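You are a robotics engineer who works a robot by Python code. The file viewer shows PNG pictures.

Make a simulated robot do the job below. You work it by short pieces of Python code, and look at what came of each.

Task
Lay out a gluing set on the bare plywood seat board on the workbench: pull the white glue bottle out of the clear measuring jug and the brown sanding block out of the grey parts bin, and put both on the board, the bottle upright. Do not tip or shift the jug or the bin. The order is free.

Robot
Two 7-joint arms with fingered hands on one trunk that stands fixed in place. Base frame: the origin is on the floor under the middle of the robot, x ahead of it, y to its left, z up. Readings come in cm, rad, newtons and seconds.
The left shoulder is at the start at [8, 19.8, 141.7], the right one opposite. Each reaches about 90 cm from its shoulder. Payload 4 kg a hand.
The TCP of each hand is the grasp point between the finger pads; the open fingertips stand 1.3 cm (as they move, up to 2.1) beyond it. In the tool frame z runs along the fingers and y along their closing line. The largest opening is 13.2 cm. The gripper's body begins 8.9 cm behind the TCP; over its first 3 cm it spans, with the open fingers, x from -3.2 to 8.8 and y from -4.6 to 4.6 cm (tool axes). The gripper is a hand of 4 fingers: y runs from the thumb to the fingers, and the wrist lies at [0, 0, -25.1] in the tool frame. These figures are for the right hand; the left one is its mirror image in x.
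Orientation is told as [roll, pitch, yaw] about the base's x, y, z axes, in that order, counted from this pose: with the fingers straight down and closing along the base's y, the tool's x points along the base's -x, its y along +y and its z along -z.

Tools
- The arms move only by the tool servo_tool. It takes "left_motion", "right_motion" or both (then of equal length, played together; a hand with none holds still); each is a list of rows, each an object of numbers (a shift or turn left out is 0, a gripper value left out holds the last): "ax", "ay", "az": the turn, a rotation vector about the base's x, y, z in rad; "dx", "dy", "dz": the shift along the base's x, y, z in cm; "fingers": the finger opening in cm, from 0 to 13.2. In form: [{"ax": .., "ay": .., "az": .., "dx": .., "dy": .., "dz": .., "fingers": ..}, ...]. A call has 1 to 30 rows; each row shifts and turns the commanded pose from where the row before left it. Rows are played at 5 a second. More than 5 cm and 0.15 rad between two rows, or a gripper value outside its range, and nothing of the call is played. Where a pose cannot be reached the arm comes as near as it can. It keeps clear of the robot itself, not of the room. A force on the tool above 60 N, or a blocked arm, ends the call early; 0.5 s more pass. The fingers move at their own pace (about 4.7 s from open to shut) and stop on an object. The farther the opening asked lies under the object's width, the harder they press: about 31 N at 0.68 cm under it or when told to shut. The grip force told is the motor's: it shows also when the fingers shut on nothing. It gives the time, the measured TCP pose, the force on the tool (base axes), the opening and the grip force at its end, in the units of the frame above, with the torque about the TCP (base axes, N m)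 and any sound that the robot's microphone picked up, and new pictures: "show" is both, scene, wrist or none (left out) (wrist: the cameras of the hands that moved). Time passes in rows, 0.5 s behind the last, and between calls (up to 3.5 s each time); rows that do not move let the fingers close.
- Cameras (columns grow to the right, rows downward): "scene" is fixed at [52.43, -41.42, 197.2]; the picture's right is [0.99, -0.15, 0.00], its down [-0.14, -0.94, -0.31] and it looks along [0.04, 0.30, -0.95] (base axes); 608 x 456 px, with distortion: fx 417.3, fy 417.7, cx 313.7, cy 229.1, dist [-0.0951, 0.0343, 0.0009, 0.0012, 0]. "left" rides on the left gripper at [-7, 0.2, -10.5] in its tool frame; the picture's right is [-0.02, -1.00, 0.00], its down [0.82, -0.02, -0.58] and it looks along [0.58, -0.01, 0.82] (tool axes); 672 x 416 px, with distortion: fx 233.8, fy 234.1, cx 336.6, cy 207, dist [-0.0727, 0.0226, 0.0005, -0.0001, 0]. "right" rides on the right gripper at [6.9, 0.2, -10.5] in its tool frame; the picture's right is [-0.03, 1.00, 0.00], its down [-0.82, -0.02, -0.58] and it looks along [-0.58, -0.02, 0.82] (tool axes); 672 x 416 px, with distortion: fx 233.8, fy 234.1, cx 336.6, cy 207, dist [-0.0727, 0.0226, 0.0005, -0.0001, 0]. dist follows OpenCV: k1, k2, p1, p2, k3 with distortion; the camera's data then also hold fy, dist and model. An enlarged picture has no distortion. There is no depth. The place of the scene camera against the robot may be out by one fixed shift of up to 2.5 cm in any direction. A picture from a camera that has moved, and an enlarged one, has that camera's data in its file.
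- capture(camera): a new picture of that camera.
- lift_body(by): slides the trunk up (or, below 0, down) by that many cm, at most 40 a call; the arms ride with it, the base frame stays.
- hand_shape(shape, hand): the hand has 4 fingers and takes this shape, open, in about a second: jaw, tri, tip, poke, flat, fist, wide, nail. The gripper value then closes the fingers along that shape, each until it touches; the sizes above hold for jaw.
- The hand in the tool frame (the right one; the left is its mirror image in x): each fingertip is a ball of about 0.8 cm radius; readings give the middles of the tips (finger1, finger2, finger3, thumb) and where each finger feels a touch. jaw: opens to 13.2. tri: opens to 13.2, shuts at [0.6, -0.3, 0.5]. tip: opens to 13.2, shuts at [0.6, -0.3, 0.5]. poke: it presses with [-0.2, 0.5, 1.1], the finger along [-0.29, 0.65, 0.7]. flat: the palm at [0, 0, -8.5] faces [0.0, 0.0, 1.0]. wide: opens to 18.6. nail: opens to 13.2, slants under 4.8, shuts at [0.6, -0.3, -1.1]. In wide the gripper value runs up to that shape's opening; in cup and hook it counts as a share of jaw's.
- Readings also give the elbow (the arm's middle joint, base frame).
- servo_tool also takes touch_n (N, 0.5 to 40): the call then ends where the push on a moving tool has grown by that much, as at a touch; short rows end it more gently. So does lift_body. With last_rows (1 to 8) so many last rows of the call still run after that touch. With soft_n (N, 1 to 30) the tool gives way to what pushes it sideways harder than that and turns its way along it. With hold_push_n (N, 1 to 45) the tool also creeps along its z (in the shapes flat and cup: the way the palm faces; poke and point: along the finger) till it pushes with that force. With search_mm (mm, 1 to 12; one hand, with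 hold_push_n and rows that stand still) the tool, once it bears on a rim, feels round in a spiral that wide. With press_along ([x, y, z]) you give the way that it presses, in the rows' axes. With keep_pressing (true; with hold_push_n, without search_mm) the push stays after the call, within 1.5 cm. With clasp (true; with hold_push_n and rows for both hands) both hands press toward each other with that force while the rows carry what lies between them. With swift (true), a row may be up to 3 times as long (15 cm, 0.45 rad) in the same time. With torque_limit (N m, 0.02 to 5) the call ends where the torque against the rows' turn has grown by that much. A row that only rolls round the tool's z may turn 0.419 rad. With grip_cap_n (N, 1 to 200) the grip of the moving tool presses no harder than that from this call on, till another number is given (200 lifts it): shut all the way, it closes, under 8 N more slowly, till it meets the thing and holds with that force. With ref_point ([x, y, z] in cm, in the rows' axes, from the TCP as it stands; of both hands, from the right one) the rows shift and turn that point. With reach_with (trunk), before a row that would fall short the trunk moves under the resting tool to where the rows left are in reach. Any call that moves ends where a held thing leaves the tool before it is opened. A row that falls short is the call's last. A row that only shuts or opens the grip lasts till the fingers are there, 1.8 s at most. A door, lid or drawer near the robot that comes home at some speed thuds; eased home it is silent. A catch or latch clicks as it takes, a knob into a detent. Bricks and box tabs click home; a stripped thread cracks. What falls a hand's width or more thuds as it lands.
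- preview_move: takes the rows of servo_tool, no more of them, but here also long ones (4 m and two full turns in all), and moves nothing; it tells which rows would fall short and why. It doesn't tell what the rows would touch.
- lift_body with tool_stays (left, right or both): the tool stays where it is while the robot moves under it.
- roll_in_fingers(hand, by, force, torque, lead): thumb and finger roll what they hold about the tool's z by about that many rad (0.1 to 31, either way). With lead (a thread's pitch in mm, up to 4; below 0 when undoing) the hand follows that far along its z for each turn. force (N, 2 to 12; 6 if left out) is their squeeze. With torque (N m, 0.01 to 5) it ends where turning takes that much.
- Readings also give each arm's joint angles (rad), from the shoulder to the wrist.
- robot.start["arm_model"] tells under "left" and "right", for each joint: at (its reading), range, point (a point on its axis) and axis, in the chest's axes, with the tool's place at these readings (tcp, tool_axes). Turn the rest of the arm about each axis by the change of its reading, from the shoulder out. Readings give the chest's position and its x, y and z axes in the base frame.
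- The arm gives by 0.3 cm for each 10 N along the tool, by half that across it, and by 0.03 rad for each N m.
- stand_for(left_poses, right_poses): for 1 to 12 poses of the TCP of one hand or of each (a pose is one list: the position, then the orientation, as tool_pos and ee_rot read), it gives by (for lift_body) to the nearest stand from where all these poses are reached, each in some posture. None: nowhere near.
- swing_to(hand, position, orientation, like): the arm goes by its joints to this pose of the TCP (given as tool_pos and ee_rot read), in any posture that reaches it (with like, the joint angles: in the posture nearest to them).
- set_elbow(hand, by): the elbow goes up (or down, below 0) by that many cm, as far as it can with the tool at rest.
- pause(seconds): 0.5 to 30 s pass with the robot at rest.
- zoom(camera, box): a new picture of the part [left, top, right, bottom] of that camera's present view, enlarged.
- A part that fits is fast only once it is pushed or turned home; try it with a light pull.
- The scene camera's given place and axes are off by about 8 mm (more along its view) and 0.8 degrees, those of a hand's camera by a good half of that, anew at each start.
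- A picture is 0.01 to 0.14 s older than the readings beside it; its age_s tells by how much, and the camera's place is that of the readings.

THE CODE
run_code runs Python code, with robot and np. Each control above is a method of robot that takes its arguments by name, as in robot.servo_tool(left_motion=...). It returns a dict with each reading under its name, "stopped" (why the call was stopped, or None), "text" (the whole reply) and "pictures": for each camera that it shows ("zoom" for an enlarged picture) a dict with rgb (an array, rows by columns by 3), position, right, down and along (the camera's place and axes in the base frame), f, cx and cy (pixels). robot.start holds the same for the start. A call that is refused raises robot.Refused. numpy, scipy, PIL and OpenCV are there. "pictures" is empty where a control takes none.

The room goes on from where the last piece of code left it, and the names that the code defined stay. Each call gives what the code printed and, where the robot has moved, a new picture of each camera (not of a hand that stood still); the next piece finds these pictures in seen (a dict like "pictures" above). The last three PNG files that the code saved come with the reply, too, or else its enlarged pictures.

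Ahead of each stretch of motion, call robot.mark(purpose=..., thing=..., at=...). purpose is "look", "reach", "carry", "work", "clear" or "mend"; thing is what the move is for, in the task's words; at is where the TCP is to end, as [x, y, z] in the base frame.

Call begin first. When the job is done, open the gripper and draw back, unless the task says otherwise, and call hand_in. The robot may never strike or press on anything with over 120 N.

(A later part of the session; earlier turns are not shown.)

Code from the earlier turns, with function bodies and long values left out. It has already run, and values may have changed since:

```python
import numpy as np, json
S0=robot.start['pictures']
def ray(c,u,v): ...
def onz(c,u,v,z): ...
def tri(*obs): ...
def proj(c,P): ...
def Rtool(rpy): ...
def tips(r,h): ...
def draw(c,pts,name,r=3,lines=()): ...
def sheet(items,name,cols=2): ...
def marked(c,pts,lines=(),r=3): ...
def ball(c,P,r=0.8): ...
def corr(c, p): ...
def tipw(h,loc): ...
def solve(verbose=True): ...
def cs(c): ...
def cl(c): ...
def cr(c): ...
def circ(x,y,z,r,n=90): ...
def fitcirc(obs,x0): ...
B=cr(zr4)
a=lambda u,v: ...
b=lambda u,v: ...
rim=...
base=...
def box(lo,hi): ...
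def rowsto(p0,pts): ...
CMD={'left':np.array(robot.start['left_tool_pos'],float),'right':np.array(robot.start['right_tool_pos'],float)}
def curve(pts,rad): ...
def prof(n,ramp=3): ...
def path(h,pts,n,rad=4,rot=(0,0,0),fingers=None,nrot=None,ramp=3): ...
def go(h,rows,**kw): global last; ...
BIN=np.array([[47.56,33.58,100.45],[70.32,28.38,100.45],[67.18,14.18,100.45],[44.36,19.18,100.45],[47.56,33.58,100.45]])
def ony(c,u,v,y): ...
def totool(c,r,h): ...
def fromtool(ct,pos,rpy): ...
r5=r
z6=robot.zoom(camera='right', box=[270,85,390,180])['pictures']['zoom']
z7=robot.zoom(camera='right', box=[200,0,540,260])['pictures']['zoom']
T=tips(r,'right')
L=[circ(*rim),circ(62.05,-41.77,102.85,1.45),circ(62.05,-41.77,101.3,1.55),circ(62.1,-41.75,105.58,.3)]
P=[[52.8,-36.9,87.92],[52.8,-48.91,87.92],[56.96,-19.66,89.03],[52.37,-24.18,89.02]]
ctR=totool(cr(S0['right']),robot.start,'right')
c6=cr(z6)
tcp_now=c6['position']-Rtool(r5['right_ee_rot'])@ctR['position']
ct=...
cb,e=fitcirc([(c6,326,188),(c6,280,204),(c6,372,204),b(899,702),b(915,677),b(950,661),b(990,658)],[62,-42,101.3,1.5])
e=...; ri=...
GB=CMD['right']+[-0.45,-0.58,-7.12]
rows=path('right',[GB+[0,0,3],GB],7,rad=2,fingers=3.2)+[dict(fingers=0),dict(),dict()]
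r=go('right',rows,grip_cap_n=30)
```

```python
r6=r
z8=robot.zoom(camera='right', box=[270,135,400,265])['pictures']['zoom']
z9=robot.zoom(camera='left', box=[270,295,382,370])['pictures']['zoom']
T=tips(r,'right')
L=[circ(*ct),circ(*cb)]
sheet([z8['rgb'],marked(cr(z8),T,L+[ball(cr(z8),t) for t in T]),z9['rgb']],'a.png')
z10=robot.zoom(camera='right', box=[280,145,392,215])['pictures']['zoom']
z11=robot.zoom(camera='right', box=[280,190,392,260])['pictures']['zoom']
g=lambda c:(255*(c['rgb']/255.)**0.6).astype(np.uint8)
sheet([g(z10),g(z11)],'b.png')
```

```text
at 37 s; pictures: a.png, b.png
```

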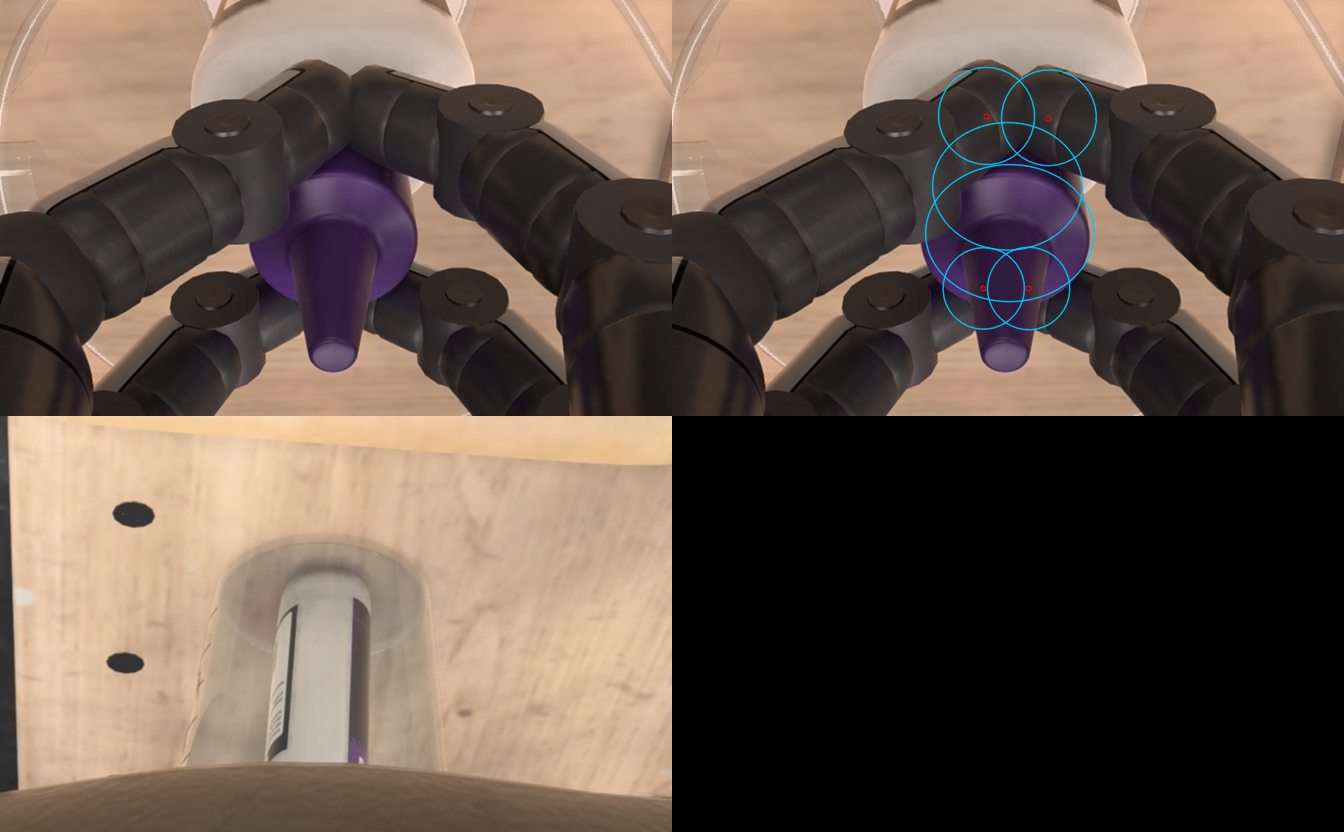

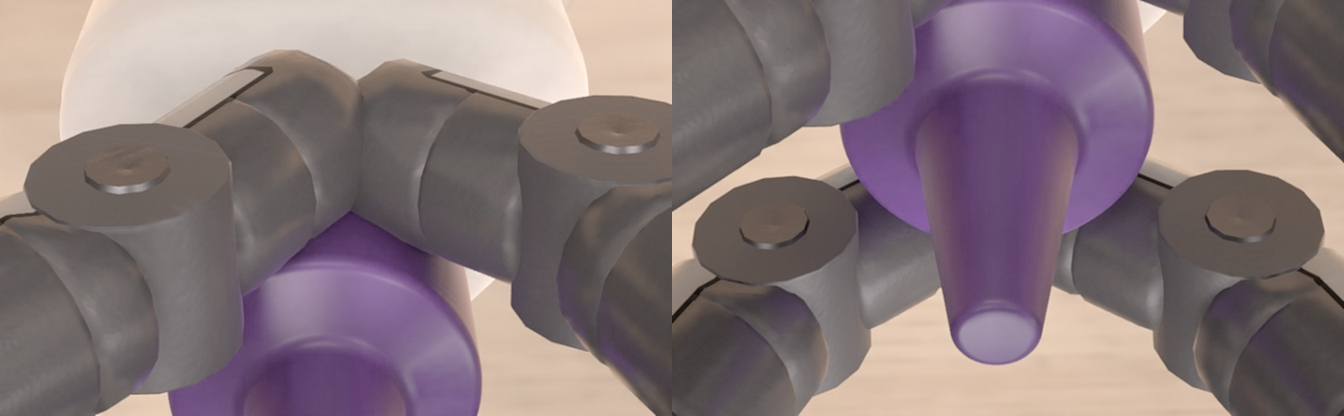

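```python
PG=np.array([63.5,-19.0,103.1])
robot.mark(purpose='carry',thing='white glue bottle',at=list(PG))
r=go('right',path('right',[CMD['right']+[0,0,2]],5,ramp=2)+[dict(),dict()])
z12=robot.zoom(camera='right', box=[270,135,400,265])['pictures']['zoom']
z13=robot.zoom(camera='left', box=[270,295,382,370])['pictures']['zoom']
sheet([z8['rgb'],z12['rgb'],z9['rgb'],z13['rgb']],'a.png')
```

```text
time: 39.0
right_tool_pos: [62.01, -41.89, 104.49]
right_ee_rot: [0.003, 0.001, -0.001]
right_ft_force: [0.4, -0.3, -3.1]
right_mean force: [-0.35, -0.01, -2.86]
right_wrist_torque: [0.02, 0.04, 0.02]
right_opening: 0.01
right_finger_force: 30.4
right_shape: tri
right_fingertips: [[1.82, 0.66, 0.49], [-1.84, 0.35, 0.29], [-1.81, -0.45, 0.46], [2.02, -0.18, 0.31]]
right_touch: [[1.7, 0.39, 0.5], -, -, -]
right_joint angles: [0.391, 0.867, 0.033, 1.038, 2.145, 2.517, 0.183]
right_elbow: [34.09, -30.33, 122.38]
right joints allow a turn about the tool's z of: [2.793, -3.316]
chest position: [0.46, -0.17, 140.82]
stopped: None cmd [ 62.2  -42.08 104.38]
at 39 s; pictures: scene, right, a.png
```

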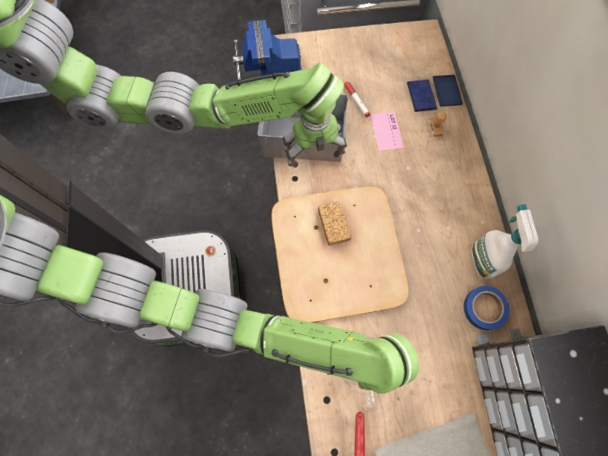

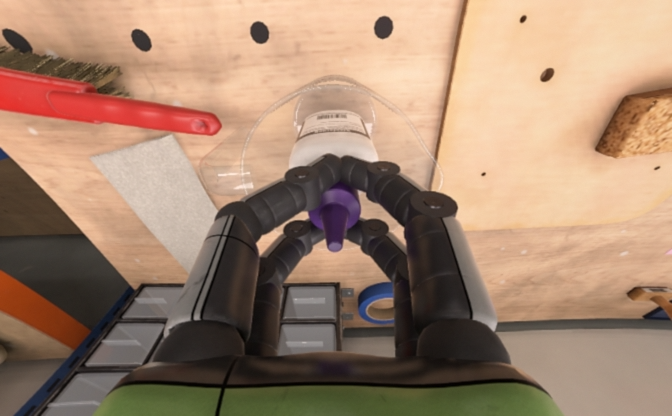

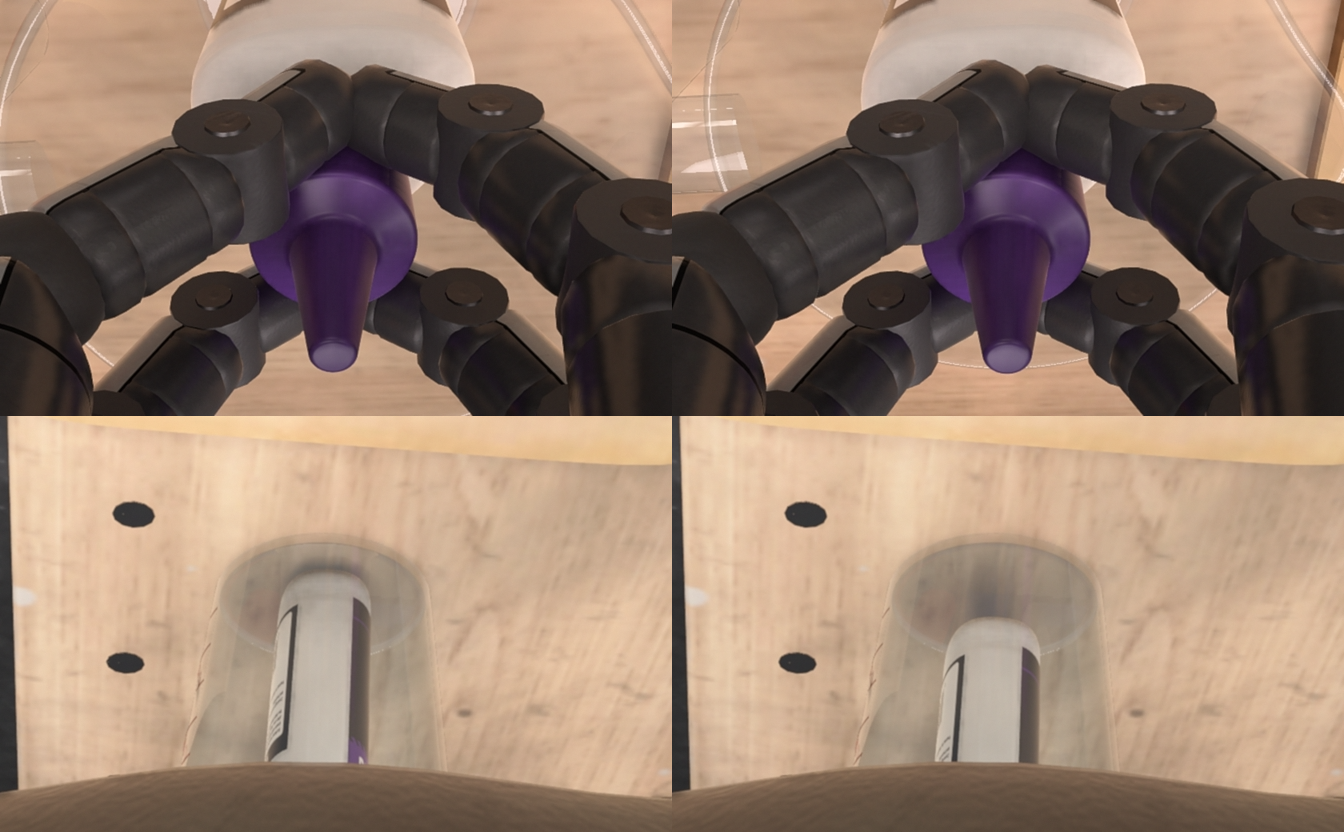

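```python
c0=CMD['right']
rows=path('right',[(c0[0],c0[1],119.7),(PG[0],PG[1],119.2),(PG[0],PG[1],104.1)],28,rad=[3,9])
pv=robot.preview_move(right_motion=rows+[dict(dz=-1.7)])['text'];print(pv)
if 'every row' in pv:
    robot.mark(purpose='carry',thing='white glue bottle',at=list(PG))
    r=go('right',rows)
    if not r['stopped'] and r['right_ft_force'][2]<-1.2:
        r=go('right',[dict(dz=-0.2)]*8,touch_n=3)
```

```text
every row is in reach
right fingertips at the last pose, as now bent (base frame): [[61.6, -18.2, 102.1], [65.2, -18.5, 102.3], [65.2, -19.4, 102.1], [61.4, -19.1, 102.3]]
time: 45.3
right_tool_pos: [63.28, -18.91, 104.32]
right_ee_rot: [0.003, 0.001, -0.001]
right_ft_force: [0.0, -0.6, -3.3]
right_wrist_torque: [0.0, 0.01, 0.02]
right_opening: 0.01
right_finger_force: 29.8
right_shape: tri
right_fingertips: [[1.82, 0.66, 0.49], [-1.84, 0.35, 0.29], [-1.81, -0.45, 0.46], [2.02, -0.18, 0.31]]
right_joint angles: [-0.014, 0.564, 0.48, 0.908, 2.122, 2.546, 0.565]
right_elbow: [33.01, -19.54, 122.0]
right joints allow a turn about the tool's z of: [2.443, -3.84]
chest position: [0.51, -0.08, 141.21]
stopped: None cmd [ 63.5 -19.  104.1]
time: 47.7
right_tool_pos: [63.52, -18.89, 102.95]
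right_ee_rot: [0.001, 0.005, 0.001]
right_ft_force: [0.1, 0.5, -1.8]
right_wrist_torque: [0.05, -0.01, 0.01]
right_opening: 0.01
right_finger_force: 29.8
right_shape: tri
right_fingertips: [[1.77, 0.76, 0.49], [-1.84, 0.35, 0.29], [-1.81, -0.45, 0.46], [2.02, -0.18, 0.31]]
right_joint angles: [-0.016, 0.571, 0.435, 0.922, 2.162, 2.494, 0.607]
right_elbow: [33.15, -19.22, 121.15]
right joints allow a turn about the tool's z of: [2.443, -3.84]
chest position: [0.5, -0.08, 141.21]
stopped in row 8 (right hand): the force on the tool changed by as much as was asked; the commanded pose now lies on the row's line, as far along as the tool got
stopped: stopped in row 8 (right hand): the force on the tool changed by as much as was asked; the commanded pose now lies on the row's line, as far along as the tool got cmd [ 63.52 -18.89 102.95]
at 48 s; pictures: scene, right
```

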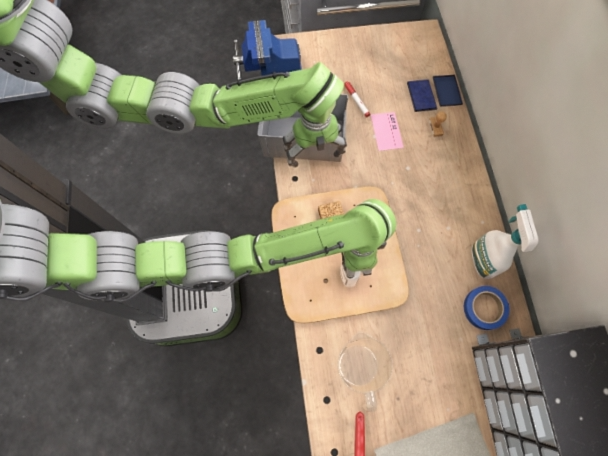

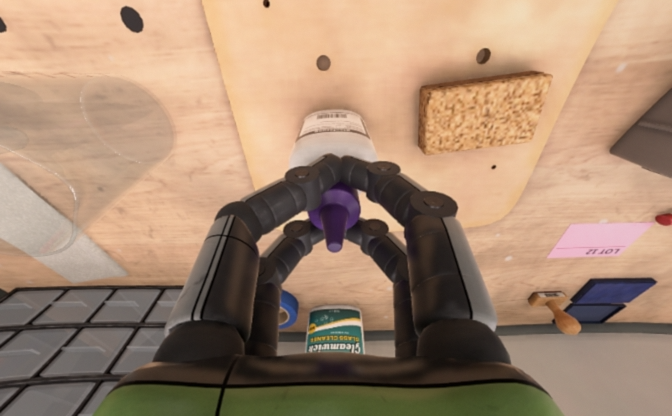

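```python
z14=robot.zoom(camera='left', box=[260,230,420,360])['pictures']['zoom']
def ell(x,y,z,a=2.1,b=3.3):
    t=np.linspace(0,2*np.pi,60);s=lambda v:np.sign(v)*abs(v)**.7
    return np.stack([x+a*s(np.cos(t)),y+b*s(np.sin(t)),z+0*t],1)
sheet([z14['rgb'],marked(cl(z14),[],[ell(63.4,-18.85,89.0),ell(63.4,-18.85,99.0)])],'a.png')
E=(56,-29,114)
rows=[dict(fingers=5.5)]+path('right',[CMD['right']+[0,0,10],E],10,rad=4.5)
print(robot.preview_move(right_motion=rows)['text'])
```

```text
every row is in reach
right fingertips at the last pose, as now bent (base frame): [[54.0, -28.2, 113.5], [57.6, -28.6, 113.7], [57.6, -29.5, 113.5], [53.8, -29.2, 113.7]]
at 48 s; pictures: scene, a.png
```

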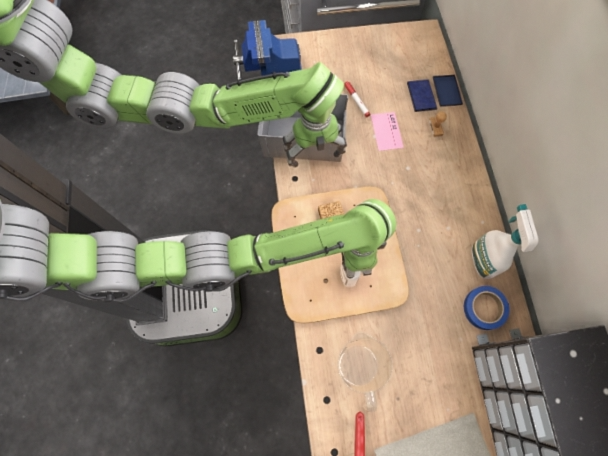

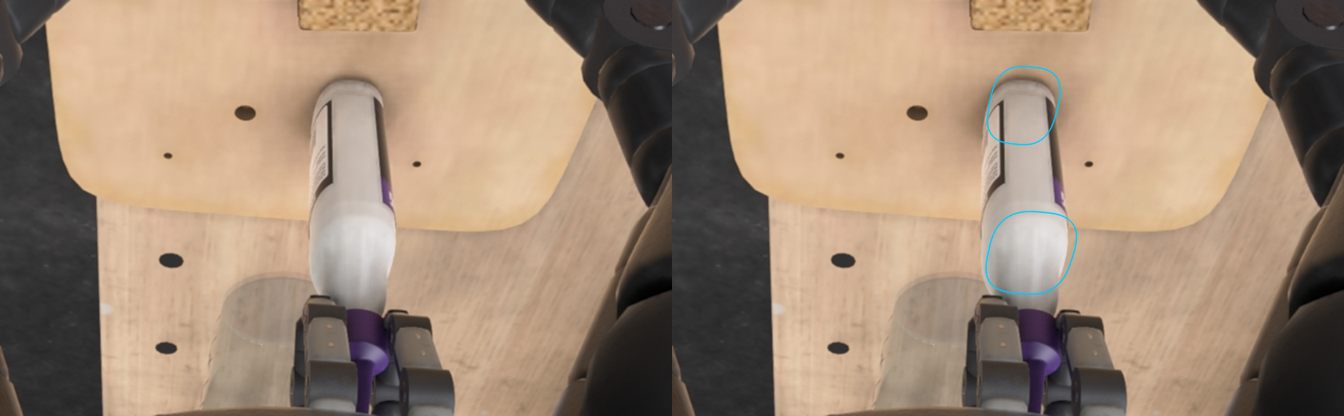

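```python
robot.mark(purpose='clear',thing='white glue bottle',at=list(E))
r=go('right',rows)
za=robot.zoom(camera='scene', box=[240,70,440,330])['pictures']['zoom']
zb2=robot.zoom(camera='left', box=[220,110,480,365])['pictures']['zoom']
zc2=robot.zoom(camera='right', box=[100,0,600,300])['pictures']['zoom']
zd=robot.zoom(camera='scene', box=[250,80,360,170])['pictures']['zoom']
sheet([za['rgb'],marked(cl(zb2),[],[circ(*base)]),marked(cr(zc2),[],[circ(*ri),circ(*base)]),marked(cs(zd),[],[BIN])],'a.png')
```

```text
time: 51.4
right_tool_pos: [55.9, -28.94, 114.13]
right_ee_rot: [0.002, 0.0, -0.001]
right_ft_force: [0.3, 1.0, 0.3]
right_wrist_torque: [-0.01, 0.03, -0.03]
right_opening: 5.62
right_finger_force: 0.1
right_shape: tri
right_fingertips: [[1.79, 3.58, 0.58], [-1.74, 3.55, 0.46], [-1.83, -3.61, 0.45], [1.78, -3.61, 0.52]]
right_joint angles: [0.19, 0.18, 1.381, 0.508, 1.827, 2.883, 0.065]
right_elbow: [27.16, -23.37, 128.15]
right joints allow a turn about the tool's z of: [2.793, -3.316]
chest position: [0.43, 0.0, 141.12]
stopped: None cmd [ 56. -29. 114.]
at 51 s; pictures: scene, right, a.png
```

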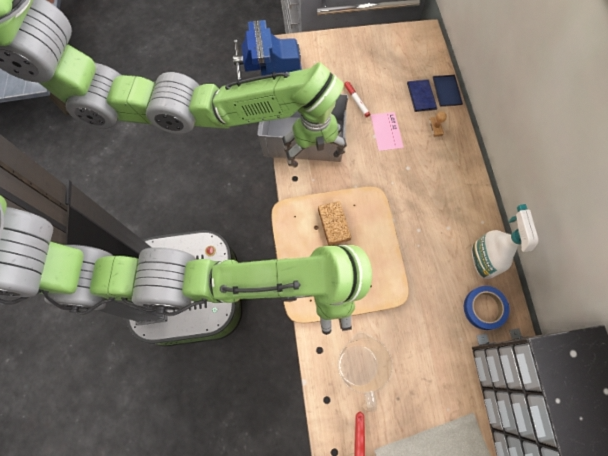

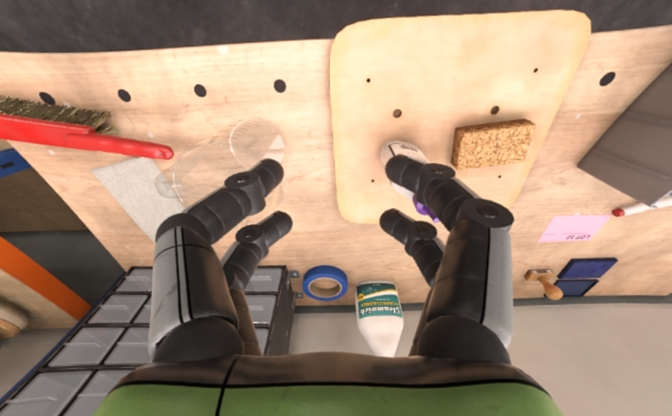

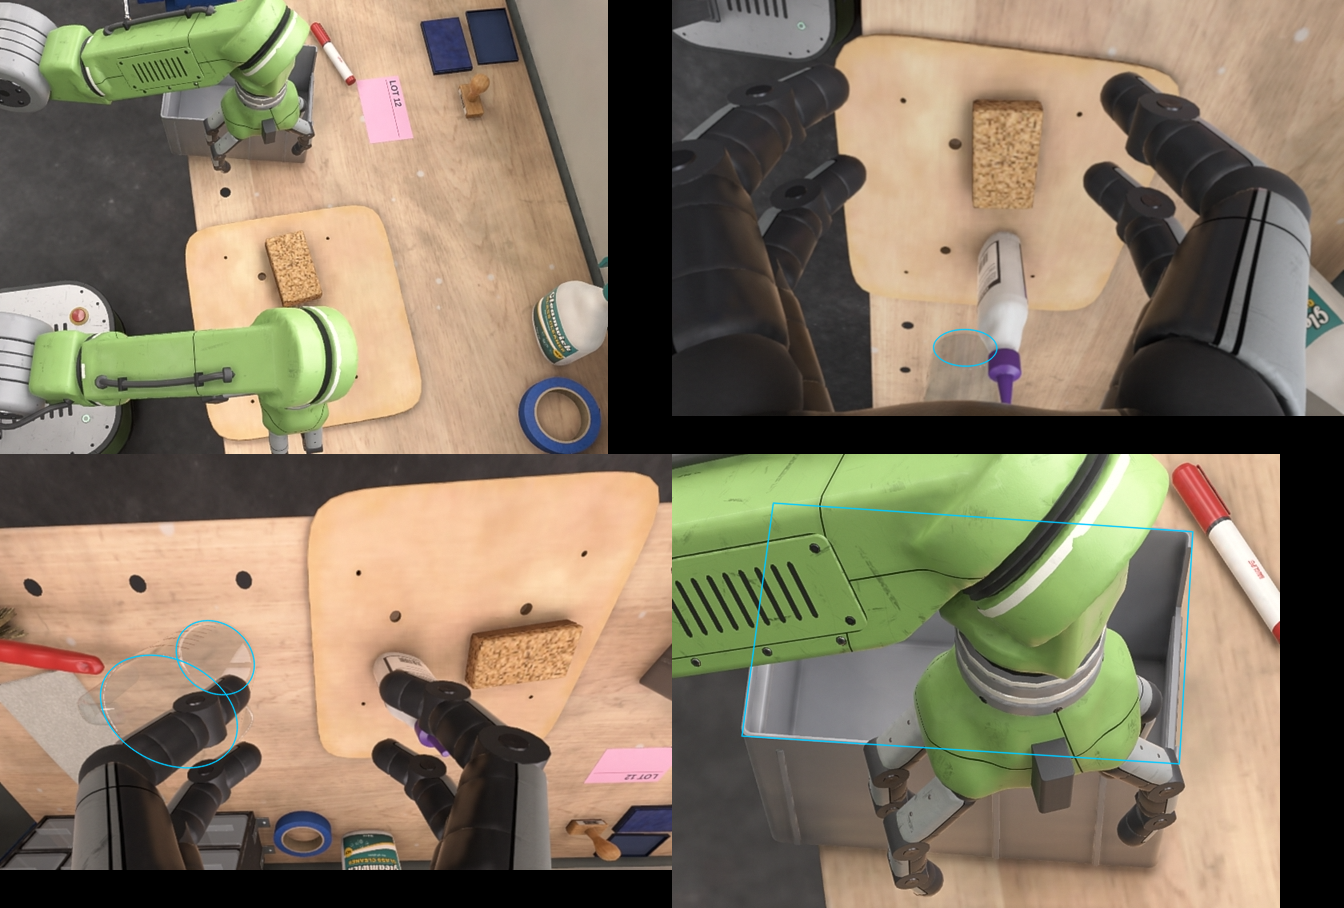

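Request:
hand_in()

```text
Handed in.
```

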